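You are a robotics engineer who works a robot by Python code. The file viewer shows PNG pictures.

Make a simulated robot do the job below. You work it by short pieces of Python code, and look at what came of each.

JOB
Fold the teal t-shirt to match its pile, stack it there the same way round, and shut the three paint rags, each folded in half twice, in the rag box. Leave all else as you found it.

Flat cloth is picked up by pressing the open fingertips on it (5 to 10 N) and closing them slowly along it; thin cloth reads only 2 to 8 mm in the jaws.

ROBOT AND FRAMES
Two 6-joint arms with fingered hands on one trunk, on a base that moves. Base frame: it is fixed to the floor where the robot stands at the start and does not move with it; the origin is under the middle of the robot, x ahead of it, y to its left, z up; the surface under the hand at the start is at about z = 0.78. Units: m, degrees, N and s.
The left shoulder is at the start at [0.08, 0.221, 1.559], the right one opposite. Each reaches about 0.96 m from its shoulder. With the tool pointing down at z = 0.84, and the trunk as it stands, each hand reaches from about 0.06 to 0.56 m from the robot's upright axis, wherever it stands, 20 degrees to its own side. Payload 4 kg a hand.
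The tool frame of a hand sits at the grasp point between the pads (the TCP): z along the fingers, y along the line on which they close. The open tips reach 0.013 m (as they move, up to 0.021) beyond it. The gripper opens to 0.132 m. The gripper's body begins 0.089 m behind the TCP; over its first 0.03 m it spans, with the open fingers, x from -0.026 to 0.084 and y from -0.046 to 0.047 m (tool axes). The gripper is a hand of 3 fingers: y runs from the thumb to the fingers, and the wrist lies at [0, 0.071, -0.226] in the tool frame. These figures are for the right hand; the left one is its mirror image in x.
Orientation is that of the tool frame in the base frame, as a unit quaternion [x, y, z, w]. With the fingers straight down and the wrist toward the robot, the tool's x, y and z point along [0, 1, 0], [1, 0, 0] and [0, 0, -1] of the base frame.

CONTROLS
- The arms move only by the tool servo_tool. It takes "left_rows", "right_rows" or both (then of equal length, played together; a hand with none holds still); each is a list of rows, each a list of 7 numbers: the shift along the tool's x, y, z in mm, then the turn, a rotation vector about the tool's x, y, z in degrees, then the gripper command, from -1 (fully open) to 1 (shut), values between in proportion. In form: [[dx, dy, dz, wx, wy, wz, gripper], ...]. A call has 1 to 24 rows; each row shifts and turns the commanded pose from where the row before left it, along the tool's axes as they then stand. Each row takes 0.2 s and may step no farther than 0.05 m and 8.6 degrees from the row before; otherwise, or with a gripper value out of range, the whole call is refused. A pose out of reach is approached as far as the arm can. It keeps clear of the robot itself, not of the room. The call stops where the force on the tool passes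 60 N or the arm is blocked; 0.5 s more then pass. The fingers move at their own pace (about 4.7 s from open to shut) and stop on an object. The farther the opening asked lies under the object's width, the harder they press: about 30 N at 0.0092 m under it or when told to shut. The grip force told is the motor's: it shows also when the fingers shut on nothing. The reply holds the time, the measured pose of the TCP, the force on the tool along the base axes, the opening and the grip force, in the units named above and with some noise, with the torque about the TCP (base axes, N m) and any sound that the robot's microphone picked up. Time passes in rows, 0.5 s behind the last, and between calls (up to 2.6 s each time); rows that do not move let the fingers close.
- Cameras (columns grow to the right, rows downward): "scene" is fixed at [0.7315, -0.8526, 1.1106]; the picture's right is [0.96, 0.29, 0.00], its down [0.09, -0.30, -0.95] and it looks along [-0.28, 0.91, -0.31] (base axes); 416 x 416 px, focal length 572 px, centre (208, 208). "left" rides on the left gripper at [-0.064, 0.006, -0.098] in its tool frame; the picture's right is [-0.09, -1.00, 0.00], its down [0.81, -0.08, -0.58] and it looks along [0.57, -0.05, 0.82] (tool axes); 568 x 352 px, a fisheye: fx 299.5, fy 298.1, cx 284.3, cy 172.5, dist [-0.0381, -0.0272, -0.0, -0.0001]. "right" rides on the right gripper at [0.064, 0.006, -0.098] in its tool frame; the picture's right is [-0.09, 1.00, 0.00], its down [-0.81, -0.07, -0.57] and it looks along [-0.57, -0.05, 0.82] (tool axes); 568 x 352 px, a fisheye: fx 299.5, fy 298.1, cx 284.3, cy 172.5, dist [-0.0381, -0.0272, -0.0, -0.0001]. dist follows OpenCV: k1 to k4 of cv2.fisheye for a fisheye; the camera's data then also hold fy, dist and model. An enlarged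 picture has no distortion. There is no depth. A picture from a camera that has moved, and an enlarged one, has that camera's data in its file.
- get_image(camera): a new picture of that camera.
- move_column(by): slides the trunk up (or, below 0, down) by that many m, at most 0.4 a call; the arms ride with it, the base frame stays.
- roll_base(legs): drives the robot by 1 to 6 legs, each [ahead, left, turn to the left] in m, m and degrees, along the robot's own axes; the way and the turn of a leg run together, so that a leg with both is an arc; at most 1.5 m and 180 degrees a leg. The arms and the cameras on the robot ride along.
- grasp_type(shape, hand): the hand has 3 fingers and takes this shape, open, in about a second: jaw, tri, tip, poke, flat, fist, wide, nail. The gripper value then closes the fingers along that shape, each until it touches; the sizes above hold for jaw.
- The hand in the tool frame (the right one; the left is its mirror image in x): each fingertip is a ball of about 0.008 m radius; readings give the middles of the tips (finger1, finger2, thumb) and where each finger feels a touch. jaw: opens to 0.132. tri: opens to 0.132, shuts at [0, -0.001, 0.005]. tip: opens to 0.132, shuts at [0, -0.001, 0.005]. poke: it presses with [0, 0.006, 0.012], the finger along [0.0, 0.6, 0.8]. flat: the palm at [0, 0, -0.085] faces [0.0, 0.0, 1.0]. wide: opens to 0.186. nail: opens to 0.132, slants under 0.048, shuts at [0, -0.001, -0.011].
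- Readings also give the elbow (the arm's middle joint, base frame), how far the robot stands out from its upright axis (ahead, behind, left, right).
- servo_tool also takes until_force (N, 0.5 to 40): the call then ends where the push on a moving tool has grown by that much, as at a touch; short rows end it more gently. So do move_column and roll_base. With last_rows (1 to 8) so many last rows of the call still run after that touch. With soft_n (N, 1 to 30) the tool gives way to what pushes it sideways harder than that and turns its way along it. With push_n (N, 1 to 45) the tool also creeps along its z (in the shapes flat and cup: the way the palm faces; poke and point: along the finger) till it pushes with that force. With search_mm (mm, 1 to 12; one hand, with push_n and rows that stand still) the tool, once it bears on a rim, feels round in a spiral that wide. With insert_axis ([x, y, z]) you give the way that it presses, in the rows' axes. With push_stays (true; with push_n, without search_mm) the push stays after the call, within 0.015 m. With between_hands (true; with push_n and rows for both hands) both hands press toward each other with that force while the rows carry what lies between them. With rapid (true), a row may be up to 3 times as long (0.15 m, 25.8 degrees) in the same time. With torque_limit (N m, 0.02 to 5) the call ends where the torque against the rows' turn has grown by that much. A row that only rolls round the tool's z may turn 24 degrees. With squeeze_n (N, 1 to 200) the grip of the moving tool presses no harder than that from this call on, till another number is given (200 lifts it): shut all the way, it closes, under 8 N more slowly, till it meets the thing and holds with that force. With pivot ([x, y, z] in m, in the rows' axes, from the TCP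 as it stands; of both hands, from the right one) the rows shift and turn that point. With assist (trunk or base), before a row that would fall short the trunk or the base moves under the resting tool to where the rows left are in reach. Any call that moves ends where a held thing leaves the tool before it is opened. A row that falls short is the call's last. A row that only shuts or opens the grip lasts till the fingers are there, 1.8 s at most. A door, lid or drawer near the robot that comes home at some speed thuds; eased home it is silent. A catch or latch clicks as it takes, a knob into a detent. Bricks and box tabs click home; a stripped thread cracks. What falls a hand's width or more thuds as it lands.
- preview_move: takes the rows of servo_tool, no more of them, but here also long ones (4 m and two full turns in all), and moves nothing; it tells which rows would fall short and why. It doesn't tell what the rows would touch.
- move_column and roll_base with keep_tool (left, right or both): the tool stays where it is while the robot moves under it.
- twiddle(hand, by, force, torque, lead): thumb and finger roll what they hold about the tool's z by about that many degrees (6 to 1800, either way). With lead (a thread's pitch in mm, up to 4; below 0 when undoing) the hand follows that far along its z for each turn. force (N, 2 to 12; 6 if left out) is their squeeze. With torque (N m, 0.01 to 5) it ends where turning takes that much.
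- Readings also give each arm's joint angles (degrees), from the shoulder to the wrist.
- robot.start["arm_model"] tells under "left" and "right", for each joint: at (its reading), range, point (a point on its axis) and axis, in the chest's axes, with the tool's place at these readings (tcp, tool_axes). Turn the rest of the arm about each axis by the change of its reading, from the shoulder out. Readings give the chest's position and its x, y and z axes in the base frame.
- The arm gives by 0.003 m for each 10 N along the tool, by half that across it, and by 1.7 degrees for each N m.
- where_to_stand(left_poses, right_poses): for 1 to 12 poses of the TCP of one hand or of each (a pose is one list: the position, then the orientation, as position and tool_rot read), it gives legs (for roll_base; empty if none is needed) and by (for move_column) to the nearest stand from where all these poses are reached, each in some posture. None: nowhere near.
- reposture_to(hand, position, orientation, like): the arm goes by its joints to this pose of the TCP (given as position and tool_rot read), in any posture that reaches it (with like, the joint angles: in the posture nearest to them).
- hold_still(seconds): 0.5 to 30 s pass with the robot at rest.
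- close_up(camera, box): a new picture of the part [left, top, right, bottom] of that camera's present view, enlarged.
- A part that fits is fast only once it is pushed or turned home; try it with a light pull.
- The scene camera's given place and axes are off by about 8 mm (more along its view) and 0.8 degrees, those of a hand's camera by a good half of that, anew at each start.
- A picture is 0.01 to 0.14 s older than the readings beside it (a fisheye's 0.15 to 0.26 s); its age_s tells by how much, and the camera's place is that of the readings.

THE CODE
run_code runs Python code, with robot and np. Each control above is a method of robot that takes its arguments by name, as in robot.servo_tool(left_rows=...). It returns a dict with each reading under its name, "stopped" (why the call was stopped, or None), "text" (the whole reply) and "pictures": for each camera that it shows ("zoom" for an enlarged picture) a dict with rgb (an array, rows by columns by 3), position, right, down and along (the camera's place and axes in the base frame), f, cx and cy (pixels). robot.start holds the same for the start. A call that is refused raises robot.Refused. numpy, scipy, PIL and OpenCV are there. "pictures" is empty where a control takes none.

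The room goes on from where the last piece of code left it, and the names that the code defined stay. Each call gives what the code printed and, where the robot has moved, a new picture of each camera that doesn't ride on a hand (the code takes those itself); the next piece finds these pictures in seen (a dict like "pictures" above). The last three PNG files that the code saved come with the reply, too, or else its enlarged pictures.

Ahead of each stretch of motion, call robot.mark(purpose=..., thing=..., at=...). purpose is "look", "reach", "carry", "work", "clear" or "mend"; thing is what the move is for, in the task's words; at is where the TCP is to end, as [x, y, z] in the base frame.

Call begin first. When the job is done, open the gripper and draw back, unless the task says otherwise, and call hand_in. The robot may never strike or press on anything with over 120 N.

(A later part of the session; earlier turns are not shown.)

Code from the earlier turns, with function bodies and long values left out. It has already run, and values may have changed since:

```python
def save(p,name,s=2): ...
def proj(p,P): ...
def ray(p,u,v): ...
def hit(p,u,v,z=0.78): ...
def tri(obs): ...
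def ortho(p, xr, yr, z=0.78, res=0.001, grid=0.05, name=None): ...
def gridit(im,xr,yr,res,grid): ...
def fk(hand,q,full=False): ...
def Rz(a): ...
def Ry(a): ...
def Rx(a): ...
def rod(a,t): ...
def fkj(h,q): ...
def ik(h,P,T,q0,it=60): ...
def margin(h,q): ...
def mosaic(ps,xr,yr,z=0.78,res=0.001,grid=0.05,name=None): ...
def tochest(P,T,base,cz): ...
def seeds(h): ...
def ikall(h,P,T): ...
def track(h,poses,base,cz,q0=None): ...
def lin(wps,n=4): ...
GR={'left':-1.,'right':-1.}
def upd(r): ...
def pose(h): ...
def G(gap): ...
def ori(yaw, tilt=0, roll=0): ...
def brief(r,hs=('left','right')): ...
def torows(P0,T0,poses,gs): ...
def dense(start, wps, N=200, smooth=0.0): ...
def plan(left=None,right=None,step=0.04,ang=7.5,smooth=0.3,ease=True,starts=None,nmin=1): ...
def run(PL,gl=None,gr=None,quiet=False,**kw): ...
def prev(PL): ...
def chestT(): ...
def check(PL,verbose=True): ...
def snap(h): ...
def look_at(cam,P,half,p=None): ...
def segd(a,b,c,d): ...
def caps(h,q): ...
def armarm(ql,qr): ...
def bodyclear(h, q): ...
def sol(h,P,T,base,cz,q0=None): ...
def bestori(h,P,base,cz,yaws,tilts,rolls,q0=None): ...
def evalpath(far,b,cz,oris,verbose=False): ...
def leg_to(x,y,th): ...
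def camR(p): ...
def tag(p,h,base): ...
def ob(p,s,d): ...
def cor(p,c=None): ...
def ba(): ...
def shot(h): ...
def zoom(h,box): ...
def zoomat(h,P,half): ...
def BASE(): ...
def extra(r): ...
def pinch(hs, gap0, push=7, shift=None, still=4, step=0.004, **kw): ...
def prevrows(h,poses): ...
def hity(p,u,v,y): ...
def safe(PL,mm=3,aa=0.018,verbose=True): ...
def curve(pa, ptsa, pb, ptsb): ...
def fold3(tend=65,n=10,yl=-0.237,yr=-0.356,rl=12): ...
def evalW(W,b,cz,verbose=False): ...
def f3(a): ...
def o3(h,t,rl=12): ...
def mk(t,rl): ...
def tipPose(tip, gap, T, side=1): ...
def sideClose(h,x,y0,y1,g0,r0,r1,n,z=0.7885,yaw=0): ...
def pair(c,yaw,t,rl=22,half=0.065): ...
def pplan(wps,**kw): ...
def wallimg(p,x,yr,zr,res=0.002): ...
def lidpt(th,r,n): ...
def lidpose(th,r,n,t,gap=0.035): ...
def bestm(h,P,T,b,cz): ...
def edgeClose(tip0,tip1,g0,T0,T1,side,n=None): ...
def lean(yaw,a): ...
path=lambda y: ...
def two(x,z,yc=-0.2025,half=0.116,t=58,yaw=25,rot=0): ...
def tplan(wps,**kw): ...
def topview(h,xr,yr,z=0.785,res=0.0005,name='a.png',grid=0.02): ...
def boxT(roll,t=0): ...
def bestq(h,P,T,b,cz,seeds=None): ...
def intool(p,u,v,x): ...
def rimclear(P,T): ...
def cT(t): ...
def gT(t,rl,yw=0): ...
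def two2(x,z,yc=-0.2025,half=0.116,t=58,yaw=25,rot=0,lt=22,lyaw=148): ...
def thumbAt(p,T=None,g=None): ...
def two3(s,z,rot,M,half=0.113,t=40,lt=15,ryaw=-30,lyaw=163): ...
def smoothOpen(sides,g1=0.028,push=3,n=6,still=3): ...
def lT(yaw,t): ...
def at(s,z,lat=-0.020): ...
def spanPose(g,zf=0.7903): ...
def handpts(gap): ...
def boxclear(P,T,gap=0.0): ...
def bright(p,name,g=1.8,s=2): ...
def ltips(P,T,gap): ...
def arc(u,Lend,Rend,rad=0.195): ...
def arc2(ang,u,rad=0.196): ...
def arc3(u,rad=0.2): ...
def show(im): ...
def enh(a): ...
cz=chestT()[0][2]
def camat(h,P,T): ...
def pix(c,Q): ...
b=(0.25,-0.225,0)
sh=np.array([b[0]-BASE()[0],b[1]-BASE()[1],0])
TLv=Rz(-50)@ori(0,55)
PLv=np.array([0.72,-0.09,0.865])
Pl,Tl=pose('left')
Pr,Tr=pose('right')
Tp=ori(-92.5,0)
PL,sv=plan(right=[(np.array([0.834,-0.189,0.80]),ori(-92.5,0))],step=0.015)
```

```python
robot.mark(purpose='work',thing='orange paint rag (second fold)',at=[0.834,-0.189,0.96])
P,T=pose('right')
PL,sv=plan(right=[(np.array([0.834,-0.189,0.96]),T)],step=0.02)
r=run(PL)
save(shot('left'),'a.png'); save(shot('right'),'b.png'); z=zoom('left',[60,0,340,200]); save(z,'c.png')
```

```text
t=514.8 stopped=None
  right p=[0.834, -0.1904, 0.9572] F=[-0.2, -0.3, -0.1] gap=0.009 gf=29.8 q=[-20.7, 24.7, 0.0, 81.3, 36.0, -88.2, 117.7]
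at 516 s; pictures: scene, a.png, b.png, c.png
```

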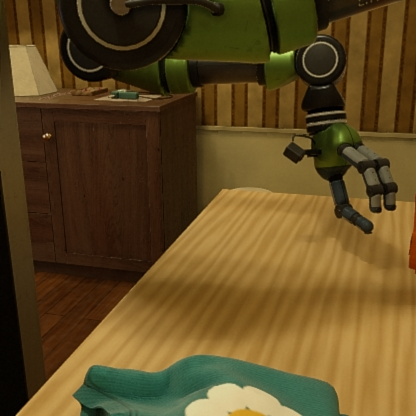

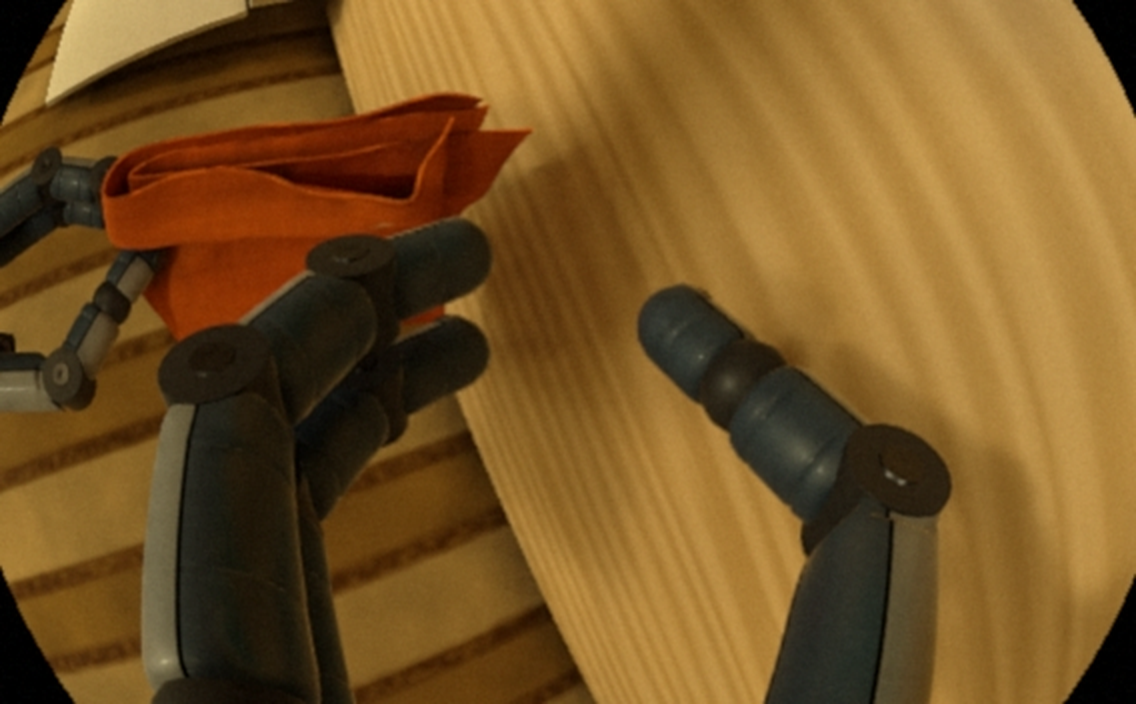

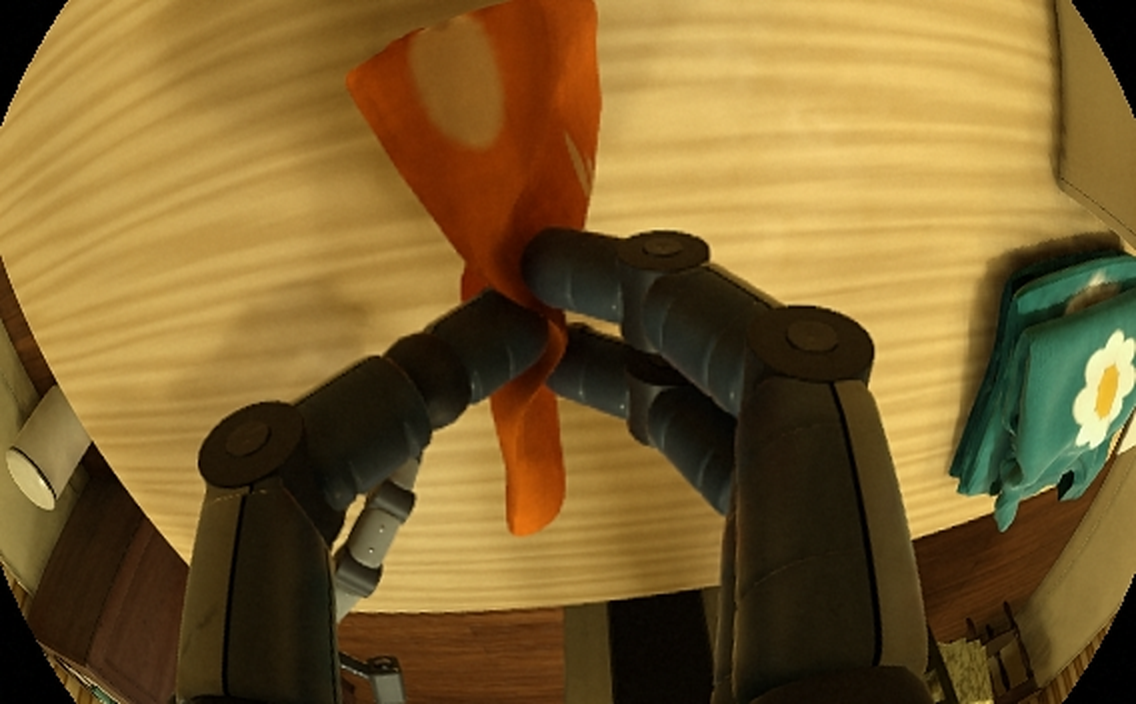

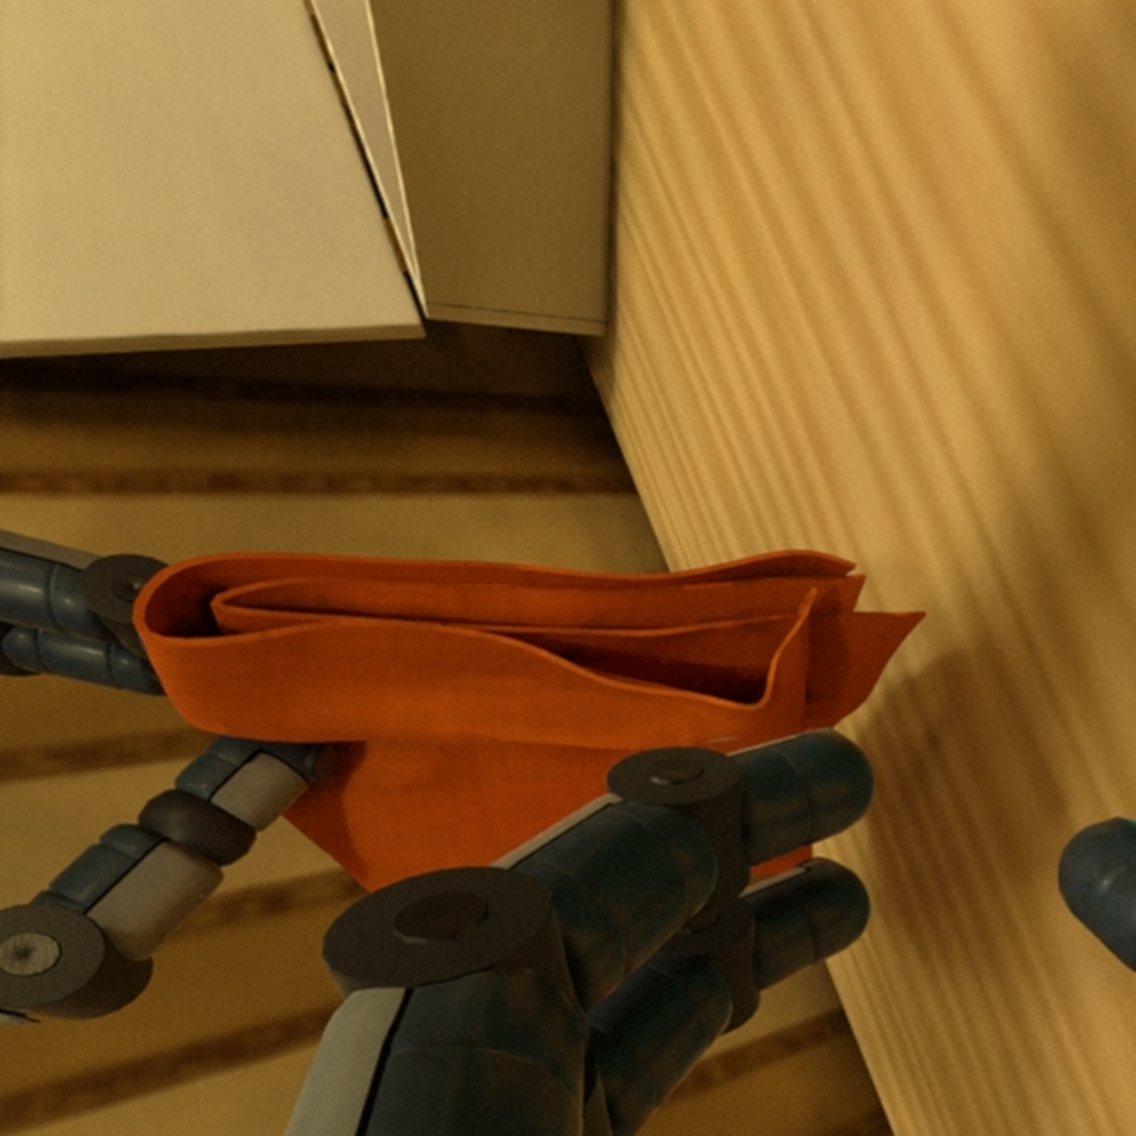

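```python
z1=zoom('left',[190,30,290,130]); bright(z1,'a.png',1.5)
z2=zoom('scene',[346,170,416,300]); save(z2,'b.png')
print(z1['rgb'].shape,z2['rgb'].shape)
```

```text
(568, 568, 3) (416, 416, 3)
at 517 s; pictures: a.png, b.png
```

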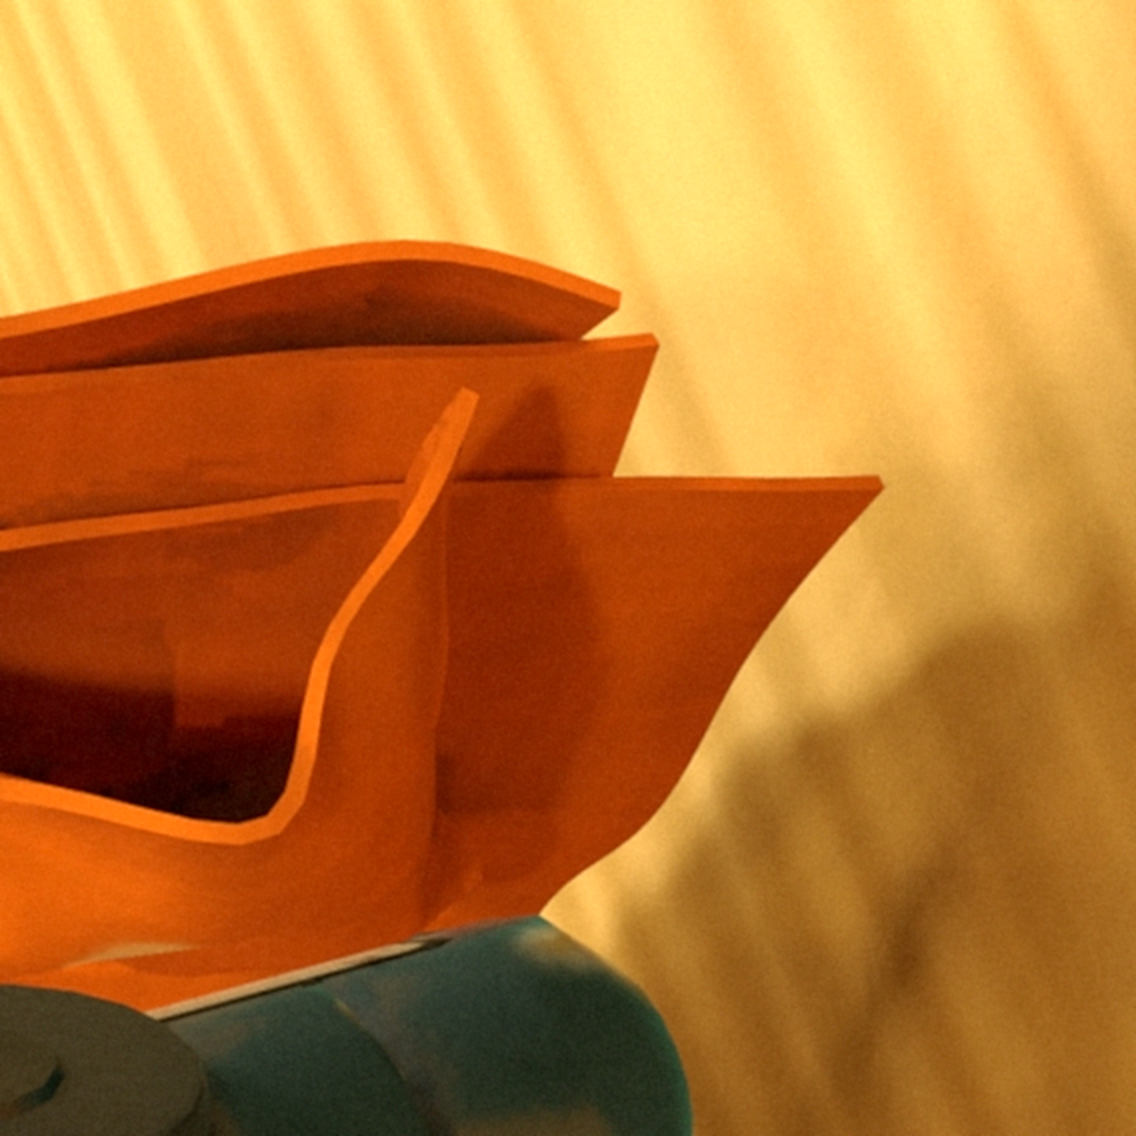

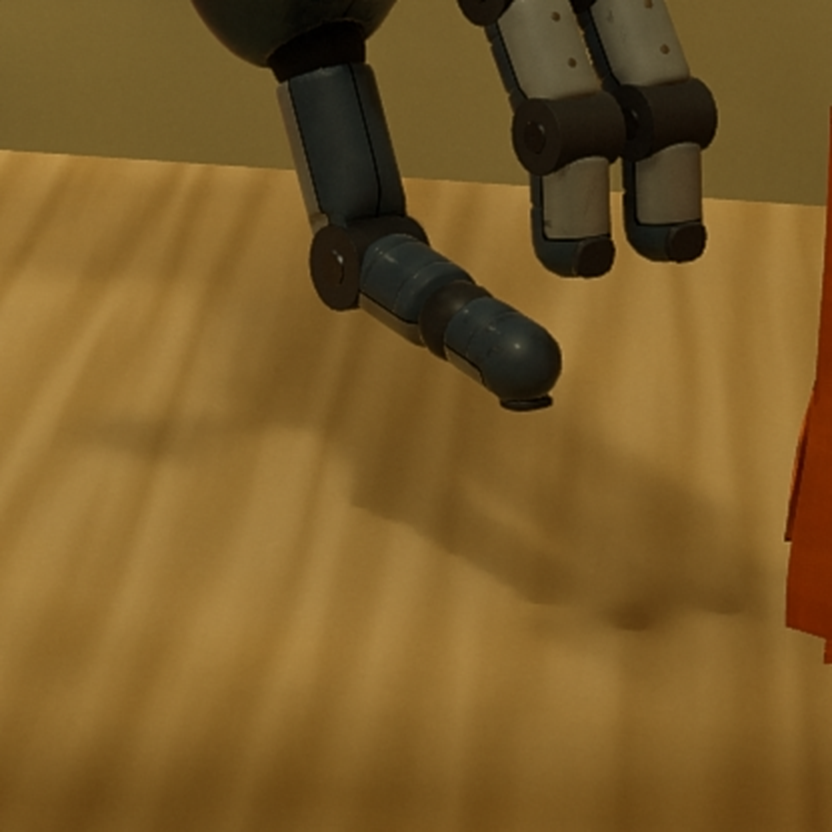

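```python
z3=zoom('scene',[386,225,416,285]); bright(z3,'a.png',1.8)
print('tip',tri([(z1,468/2,395/2),(z2,787/2,540/2)]))
print('R outer',tri([(z1,618/2,298/2),(z2,787/2,627/2)]))
print('R inner',tri([(z1,655/2,340/2),(z2,787/2,627/2)]))
print('L inner',tri([(z1,880/2,483/2),(z2,824/2,662/2)]))
```

```text
tip (array([ 0.7734, -0.1748,  0.844 ]), [0.0008519828211346127, 0.0008519828211346511])
R outer (array([ 0.7747, -0.1824,  0.8297]), [0.0010225743283486868, 0.0010225743283486602])
R inner (array([ 0.7749, -0.1791,  0.8283]), [0.0009555337969182956, 0.0009555337969182041])
L inner (array([ 0.7808, -0.1687,  0.815 ]), [0.002064818914532539, 0.002064818914532398])
at 517 s; pictures: a.png
```

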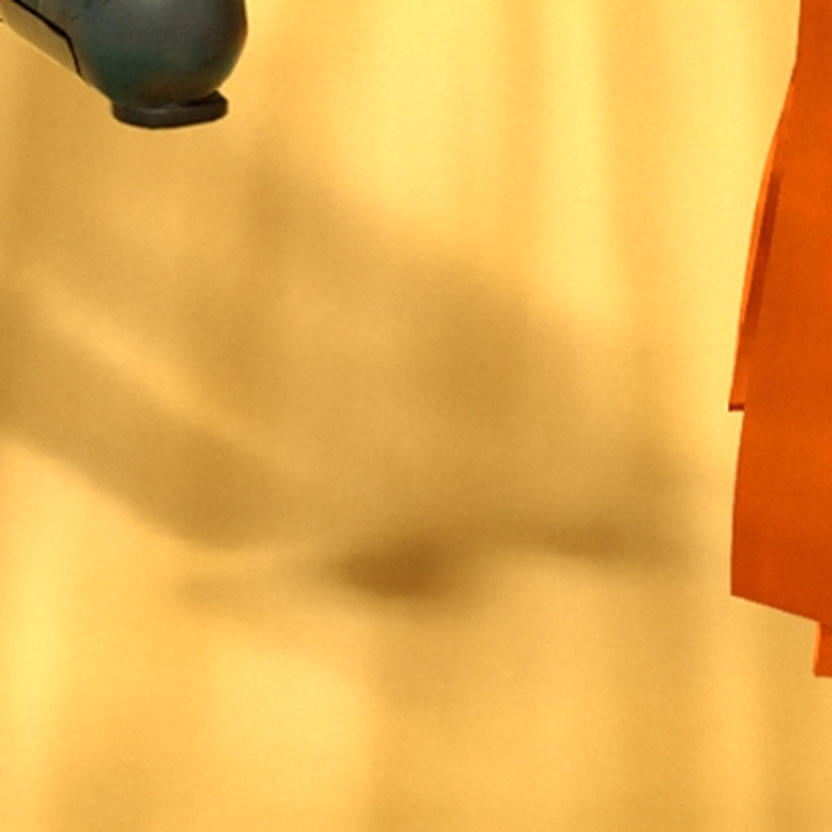

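```python
def hitx(p,u,v,x):
    w=ray(p,u,v); o=np.array(p['position']); return o+w*(x-o[0])/w[0]
for nm,u,v,x in [('fold',265,830,0.773),('tip',468,395,0.773),('inner hem at flap',420,490,0.779),('inner hem up',0,540,0.78),('outer hem up',0,785,0.775)]:
    print(nm,np.round(hitx(z1,u/2,v/2,x),4))
print('apex',np.round(hitx(z,520/2,632/2,0.779),4))
b=BASE()
for yw,sp,t in [(-20,50,55),(-25,60,55),(-30,75,55),(-30,90,55),(-25,60,65)]:
    T=Rz(yw)@ori(sp,t); P,_=tipPose([0.781,-0.1615,0.86],0.05,T,-1); c=camat('left',P,T)
    print(yw,sp,t,np.round(P,3),np.round(ltips(P,T,0.05),3).tolist(),np.round(c['pos'],3),bestq('left',P,T,b,cz)[:1][0][0])
    H=handpts(0.05); H=H*np.array([-1,1,1]); W=(T@H.T).T+P; print('   thumb chain',np.round(W[:20][2::4],3).tolist(),'minz',W[:,2].min().round(3))
print(np.round(handpts(0.05),3))
```

```text
fold [ 0.773  -0.1467  0.8684]
tip [ 0.773  -0.1739  0.8452]
inner hem at flap [ 0.779  -0.1715  0.8477]
inner hem up [ 0.78   -0.1712  0.8745]
outer hem up [ 0.775  -0.1528  0.8813]
apex [ 0.779  -0.1723  0.9068]
-20 50 55 [ 0.798 -0.141  0.88 ] [[0.82, -0.114, 0.887], [0.824, -0.132, 0.902], [0.781, -0.162, 0.86]] [ 0.739 -0.158  0.979] 38
   thumb chain [[0.779, -0.178, 0.863], [0.753, -0.177, 0.872], [0.725, -0.174, 0.885], [0.707, -0.16, 0.907], [0.68, -0.146, 0.933]] minz 0.846
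-25 60 55 [ 0.799 -0.138  0.876] [[0.82, -0.11, 0.878], [0.826, -0.126, 0.895], [0.781, -0.162, 0.86]] [ 0.745 -0.143  0.98 ] 36
   thumb chain [[0.779, -0.177, 0.866], [0.754, -0.176, 0.876], [0.726, -0.171, 0.889], [0.71, -0.154, 0.91], [0.684, -0.137, 0.935]] minz 0.846
-30 75 55 [ 0.798 -0.135  0.869] [[0.818, -0.106, 0.864], [0.826, -0.118, 0.883], [0.781, -0.162, 0.86]] [ 0.755 -0.122  0.977] 34
   thumb chain [[0.781, -0.176, 0.869], [0.757, -0.174, 0.881], [0.73, -0.168, 0.896], [0.715, -0.149, 0.915], [0.689, -0.128, 0.939]] minz 0.846
-30 90 55 [ 0.795 -0.131  0.862] [[0.809, -0.101, 0.85], [0.821, -0.108, 0.869], [0.781, -0.162, 0.86]] [ 0.76  -0.104  0.971] 37
   thumb chain [[0.784, -0.174, 0.871], [0.761, -0.173, 0.885], [0.735, -0.168, 0.902], [0.719, -0.148, 0.92], [0.693, -0.127, 0.943]] minz 0.843
-25 60 65 [ 0.796 -0.137  0.877] [[0.817, -0.109, 0.88], [0.82, -0.123, 0.899], [0.781, -0.162, 0.86]] [ 0.727 -0.134  0.971] 44
   thumb chain [[0.778, -0.177, 0.866], [0.752, -0.175, 0.872], [0.722, -0.169, 0.881], [0.703, -0.151, 0.898], [0.673, -0.132, 0.917]] minz 0.845
[[ 0.02   0.041  0.005]
 [-0.02   0.041  0.005]
 [ 0.014 -0.042  0.005]
 [-0.014 -0.042  0.005]
 [ 0.028  0.053 -0.02 ]
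 [-0.028  0.053 -0.02 ]
 [ 0.014 -0.053 -0.02 ]
 [-0.014 -0.053 -0.02 ]
 [ 0.028  0.059 -0.05 ]
 [-0.028  0.059 -0.05 ]
 [ 0.014 -0.062 -0.05 ]
 [-0.014 -0.062 -0.05 ]
 [ 0.028  0.052 -0.08 ]
 [-0.028  0.052 -0.08 ]
 [ 0.014 -0.052 -0.08 ]
 [-0.014 -0.052 -0.08 ]
 [ 0.028  0.047 -0.12 ]
 [-0.028  0.047 -0.12 ]
 [ 0.014 -0.047 -0.12 ]
 [-0.014 -0.047 -0.12 ]
 [ 0.084  0.025 -0.089]
 [ 0.084 -0.02  -0.089]
 [ 0.084  0.025 -0.12 ]
 [ 0.084 -0.02  -0.12 ]]
at 517 s; pictures: none, as the robot has not moved
```

```python
TF=Rz(-22)@ori(55,58)
Pa,_=tipPose([0.752,-0.158,0.884],0.05,TF,-1)
PL,sv=plan(left=[(Pa,TF)],step=0.02)
if safe(PL):
    robot.mark(purpose='mend',thing='orange paint rag (tucked corner)',at=Pa.round(3).tolist())
    r=run(PL,gl=list(np.linspace(GR['left'],G(0.05),len(sv))))
    save(shot('left'),'a.png'); z4=zoomat('left',[0.775,-0.162,0.865],75); bright(z4,'b.png',1.4)
    z5=zoom('scene',[356,205,416,285]); bright(z5,'c.png',1.8)
```

```text
left rows 11 min margin 28 bad [] end q [ -3. -12.   0. 105.  41. -77.  15.]
arm-arm min 0.020 at 10
t=519.3 stopped=None
  left p=[0.7677, -0.1356, 0.9023] F=[0.5, -0.6, -0.1] gap=0.0483 gf=0.0 q=[-2.5, -12.7, 0.0, 105.8, 41.5, -77.6, 15.2]
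at 519 s; pictures: scene, a.png, b.png, c.png
```

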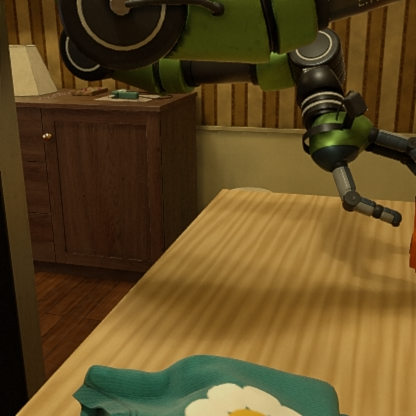

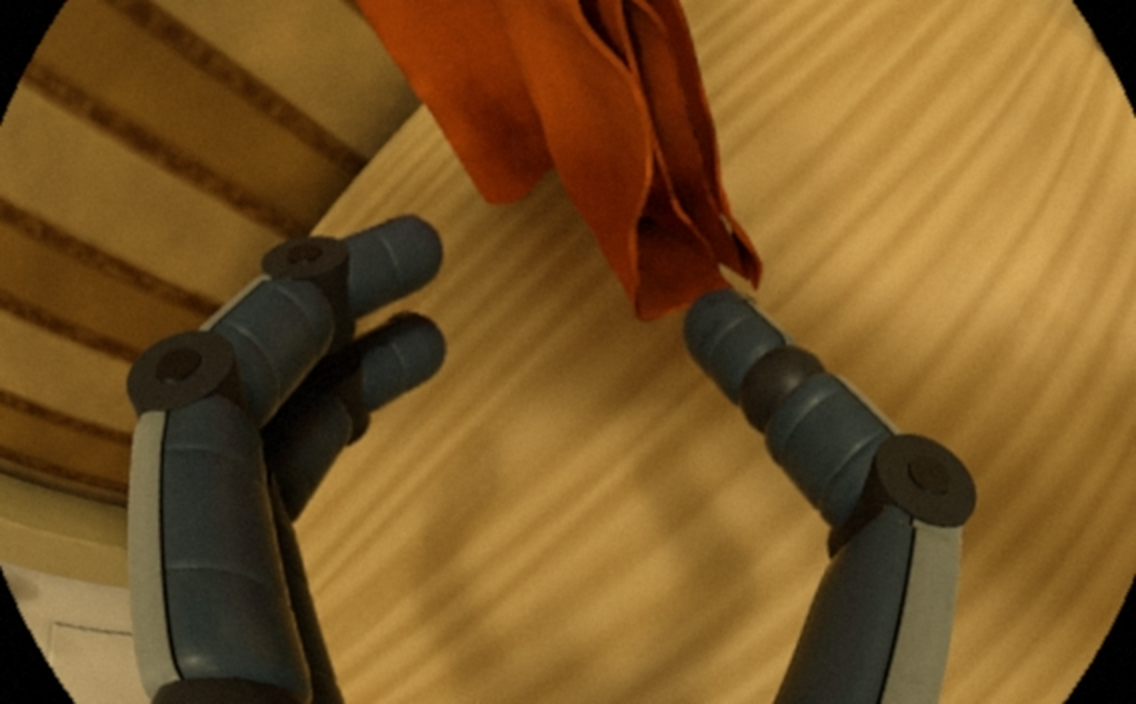

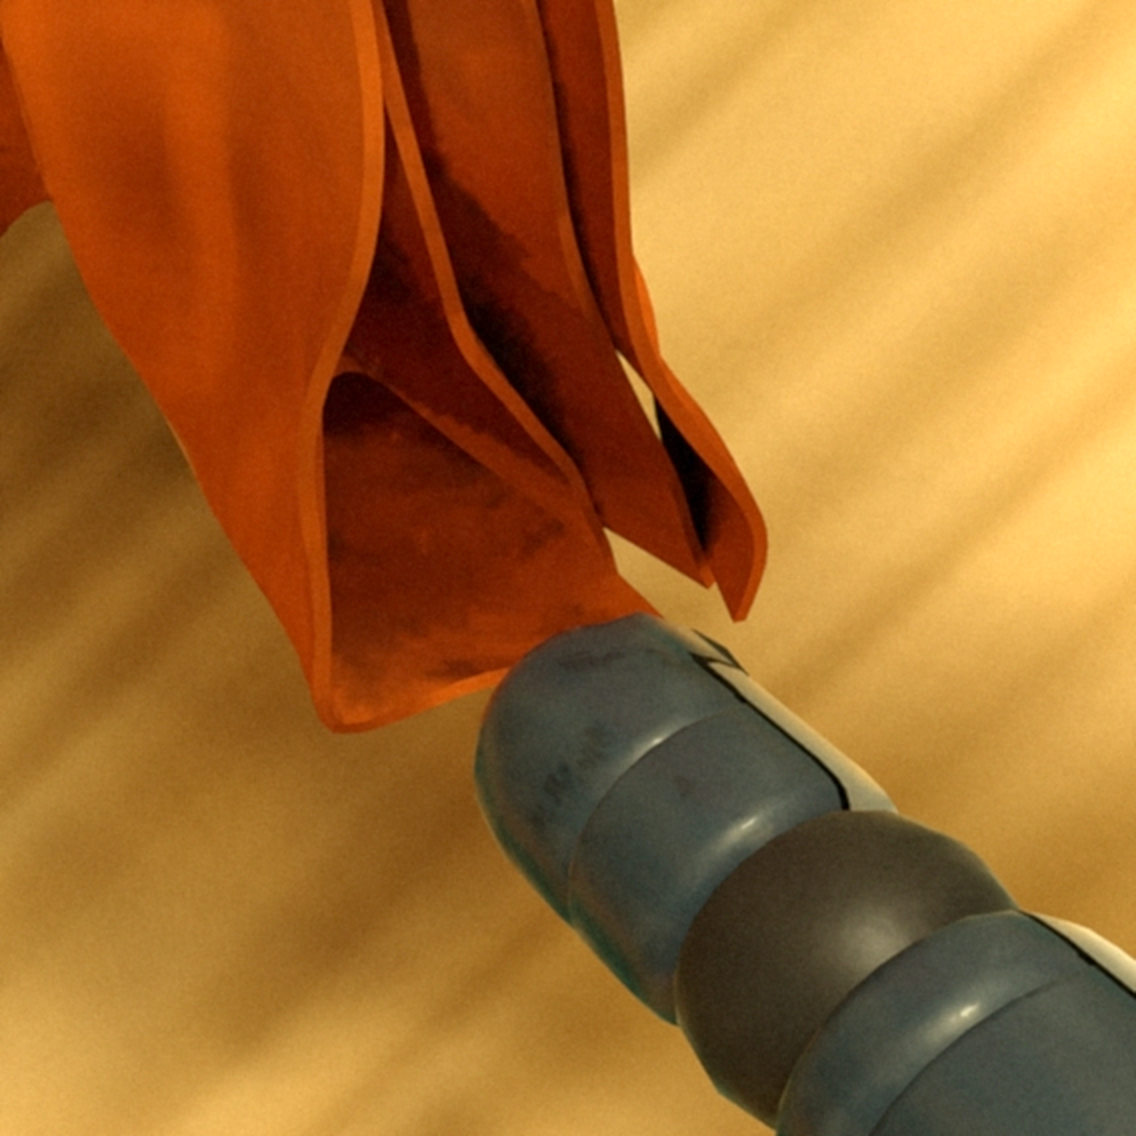

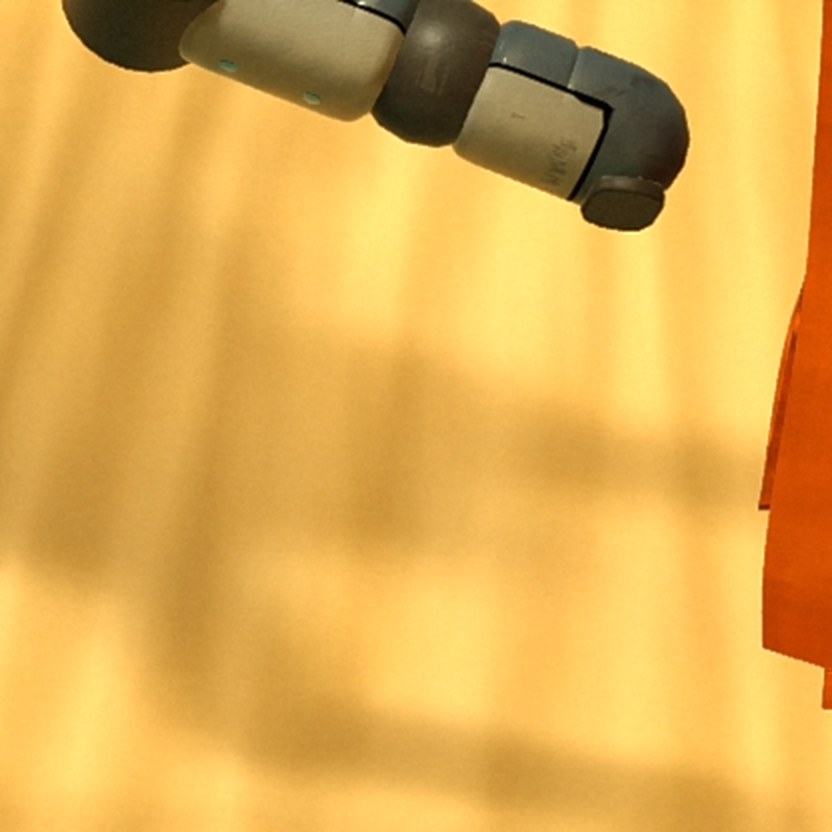

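```python
print('fold',tri([(z1,255/2,835/2),(z4,335/2,728/2)]))
print('Router',tri([(z1,618/2,298/2),(z4,740/2,620/2)]))
print('Rinner',tri([(z1,655/2,340/2),(z4,708/2,585/2)]))
for x in (0.776,0.78,0.784):
    print(x,'inner hem',[np.round(hitx(z4,u/2,v/2,x),3).tolist() for u,v in [(385,60),(465,340),(580,480)]],'outer',[np.round(hitx(z4,u/2,v/2,x),3).tolist() for u,v in [(372,180),(315,400),(320,650)]])
print(ltips(*pose('left'),0.0483))
```

```text
fold (array([ 0.7754, -0.1468,  0.8685]), [0.0008749541377833681, 0.0008749541377833196])
Router (array([ 0.7733, -0.179 ,  0.8324]), [0.0012523226116281192, 0.0012523226116281983])
Rinner (array([ 0.7802, -0.1808,  0.8265]), [0.001236935527249964, 0.001236935527249964])
0.776 inner hem [[0.776, -0.171, 0.918], [0.776, -0.168, 0.894], [0.776, -0.171, 0.869]] outer [[0.776, -0.168, 0.912], [0.776, -0.159, 0.901], [0.776, -0.149, 0.879]]
0.78 inner hem [[0.78, -0.173, 0.913], [0.78, -0.17, 0.887], [0.78, -0.173, 0.862]] outer [[0.78, -0.169, 0.907], [0.78, -0.159, 0.895], [0.78, -0.149, 0.871]]
0.784 inner hem [[0.784, -0.175, 0.909], [0.784, -0.171, 0.881], [0.784, -0.174, 0.854]] outer [[0.784, -0.171, 0.901], [0.784, -0.16, 0.889], [0.784, -0.15, 0.864]]
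[[ 0.7884 -0.1082  0.9069]
 [ 0.7929 -0.1249  0.9236]
 [ 0.7518 -0.1576  0.8845]]
at 519 s; pictures: none, as the robot has not moved
```

```python
W=[tipPose(t,0.0483,TF,-1) for t in ([0.768,-0.159,0.875],[0.784,-0.159,0.871])]
PL,sv=plan(left=W,step=0.008)
ok=safe(PL,aa=0.0)
if ok:
    robot.mark(purpose='mend',thing='orange paint rag (tucked corner)',at=W[-1][0].round(3).tolist())
    r=run(PL)
    z4=zoomat('left',[0.78,-0.162,0.865],75); bright(z4,'b.png',1.4)
```

```text
left rows 6 min margin 38 bad [] end q [ -3.  -7.   0.  98.  42. -76.  14.]
arm-arm min 0.013 at 5
t=521.0 stopped=None
  left p=[0.8, -0.1366, 0.8883] F=[0.9, -1.0, -0.1] gap=0.0483 gf=0.1 q=[-2.5, -7.8, 0.0, 99.0, 41.7, -75.9, 14.3]
at 521 s; pictures: scene, b.png
```

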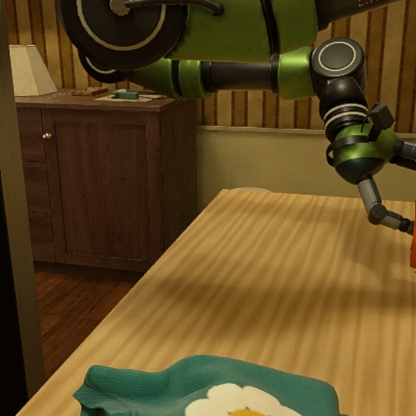

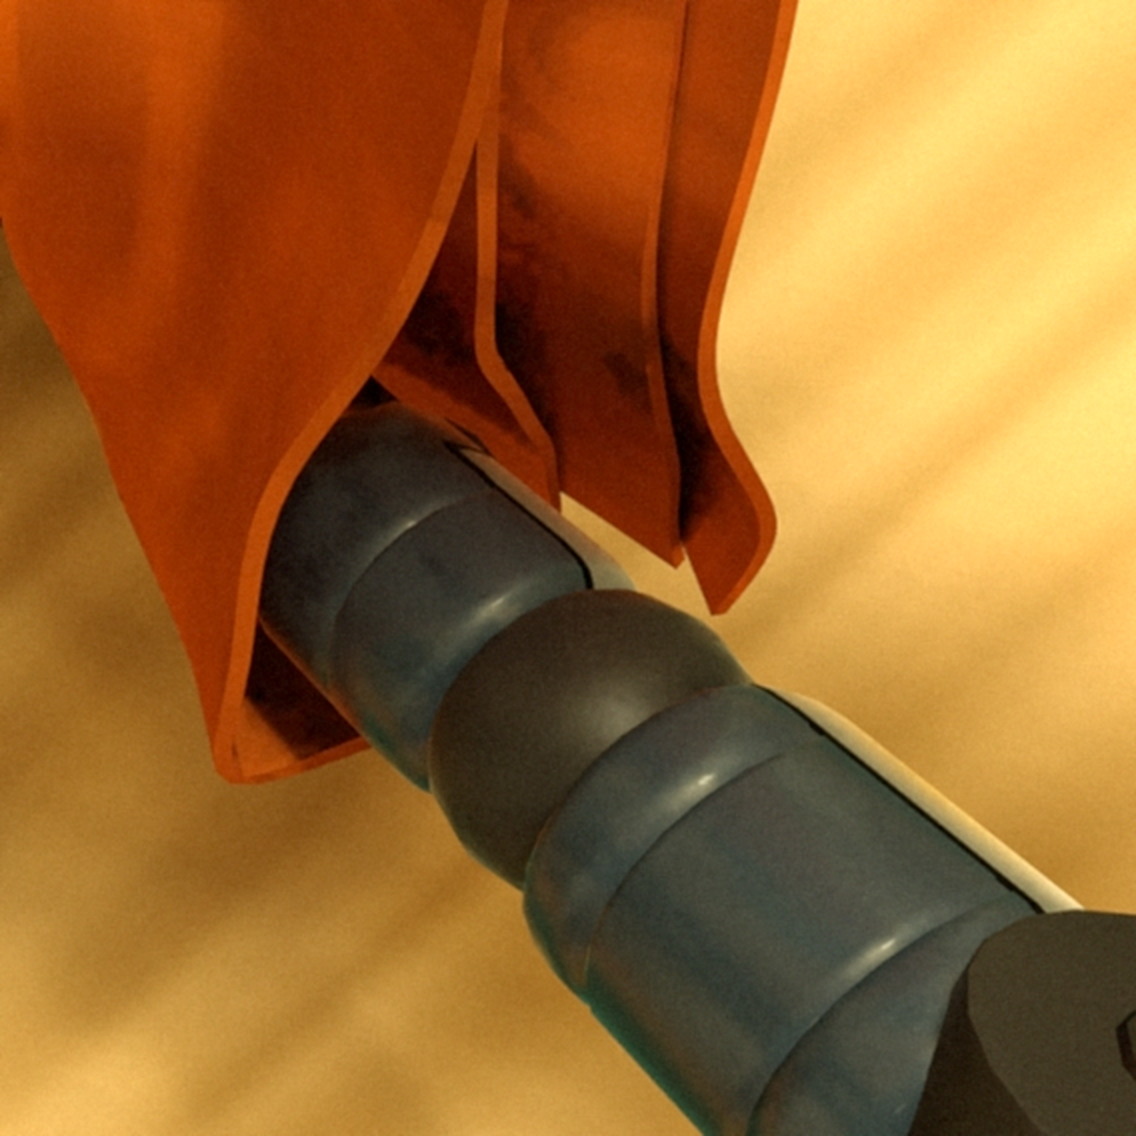

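```python
W=[tipPose(t,0.0483,TF,-1) for t in ([0.793,-0.154,0.856],[0.796,-0.140,0.834])]
PL,sv=plan(left=W,step=0.008)
if safe(PL,aa=0.0):
    robot.mark(purpose='mend',thing='orange paint rag (tucked corner)',at=W[-1][0].round(3).tolist())
    r=run(PL)
    save(shot('left'),'a.png'); z4=zoomat('left',[0.785,-0.155,0.845],85); bright(z4,'b.png',1.4)
```

```text
left rows 7 min margin 39 bad [] end q [  1.  -5.   0.  90.  43. -74.   7.]
arm-arm min 0.016 at 0
t=522.7 stopped=None
  left p=[0.8122, -0.1183, 0.8524] F=[1.1, -1.5, 0.1] gap=0.0483 gf=0.0 q=[0.8, -5.3, 0.0, 90.3, 43.5, -73.6, 6.7]
at 523 s; pictures: scene, a.png, b.png
```

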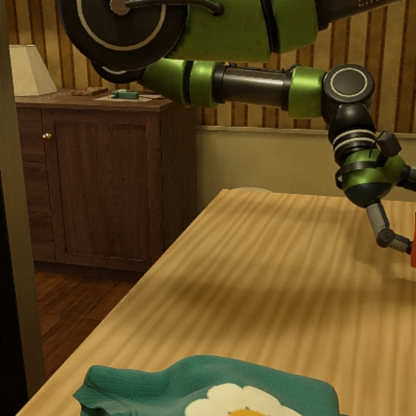

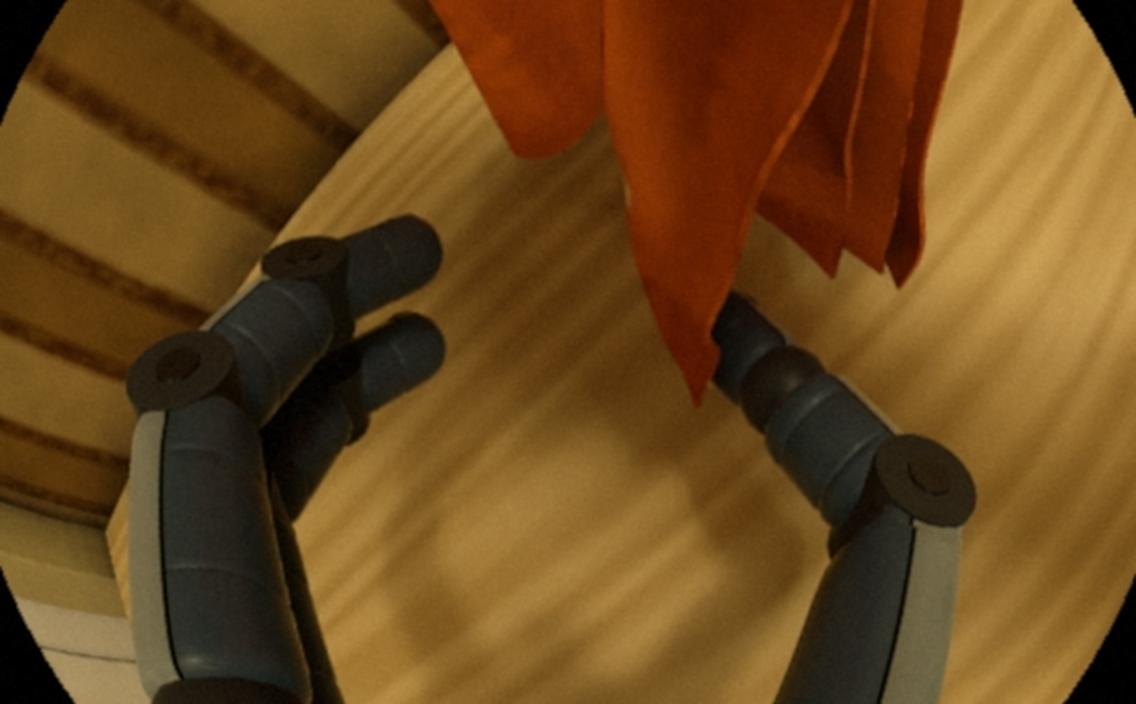

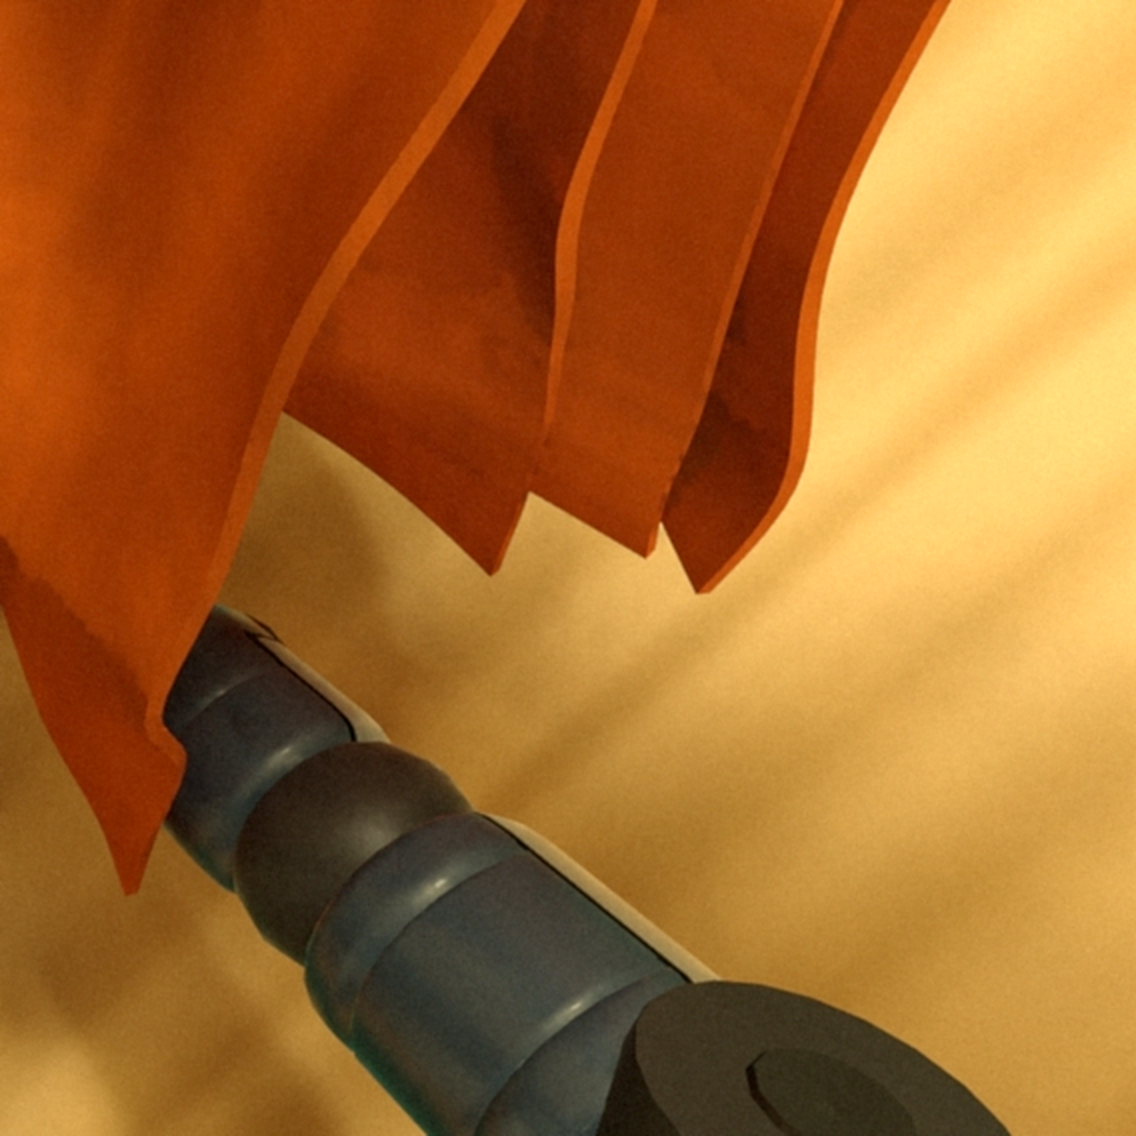

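```python
W=[tipPose(t,0.0483,TF,-1) for t in ([0.79,-0.142,0.817],[0.76,-0.146,0.811],[0.725,-0.14,0.835])]
W.append((np.array([0.71,-0.085,0.88]),Rz(-38)@ori(25,58)))
PL,sv=plan(left=W,step=0.016)
if safe(PL,aa=0.0):
    robot.mark(purpose='clear',thing='orange paint rag',at=W[-1][0].round(3).tolist())
    r=run(PL)
    save(shot('left'),'a.png'); z4=zoomat('left',[0.785,-0.17,0.88],85); bright(z4,'b.png',1.4); save(shot('right'),'c.png')
```

```text
left rows 13 min margin 26 bad [] end q [  8. -16.   0. 108.  26. -89. -29.]
arm-arm min 0.054 at 0
t=526.0 stopped=None
  left p=[0.7099, -0.0855, 0.8803] F=[1.0, -1.5, -0.5] gap=0.0483 gf=0.0 q=[8.4, -16.5, 0.0, 108.7, 25.8, -89.9, -28.6]
at 526 s; pictures: scene, a.png, b.png, c.png
```

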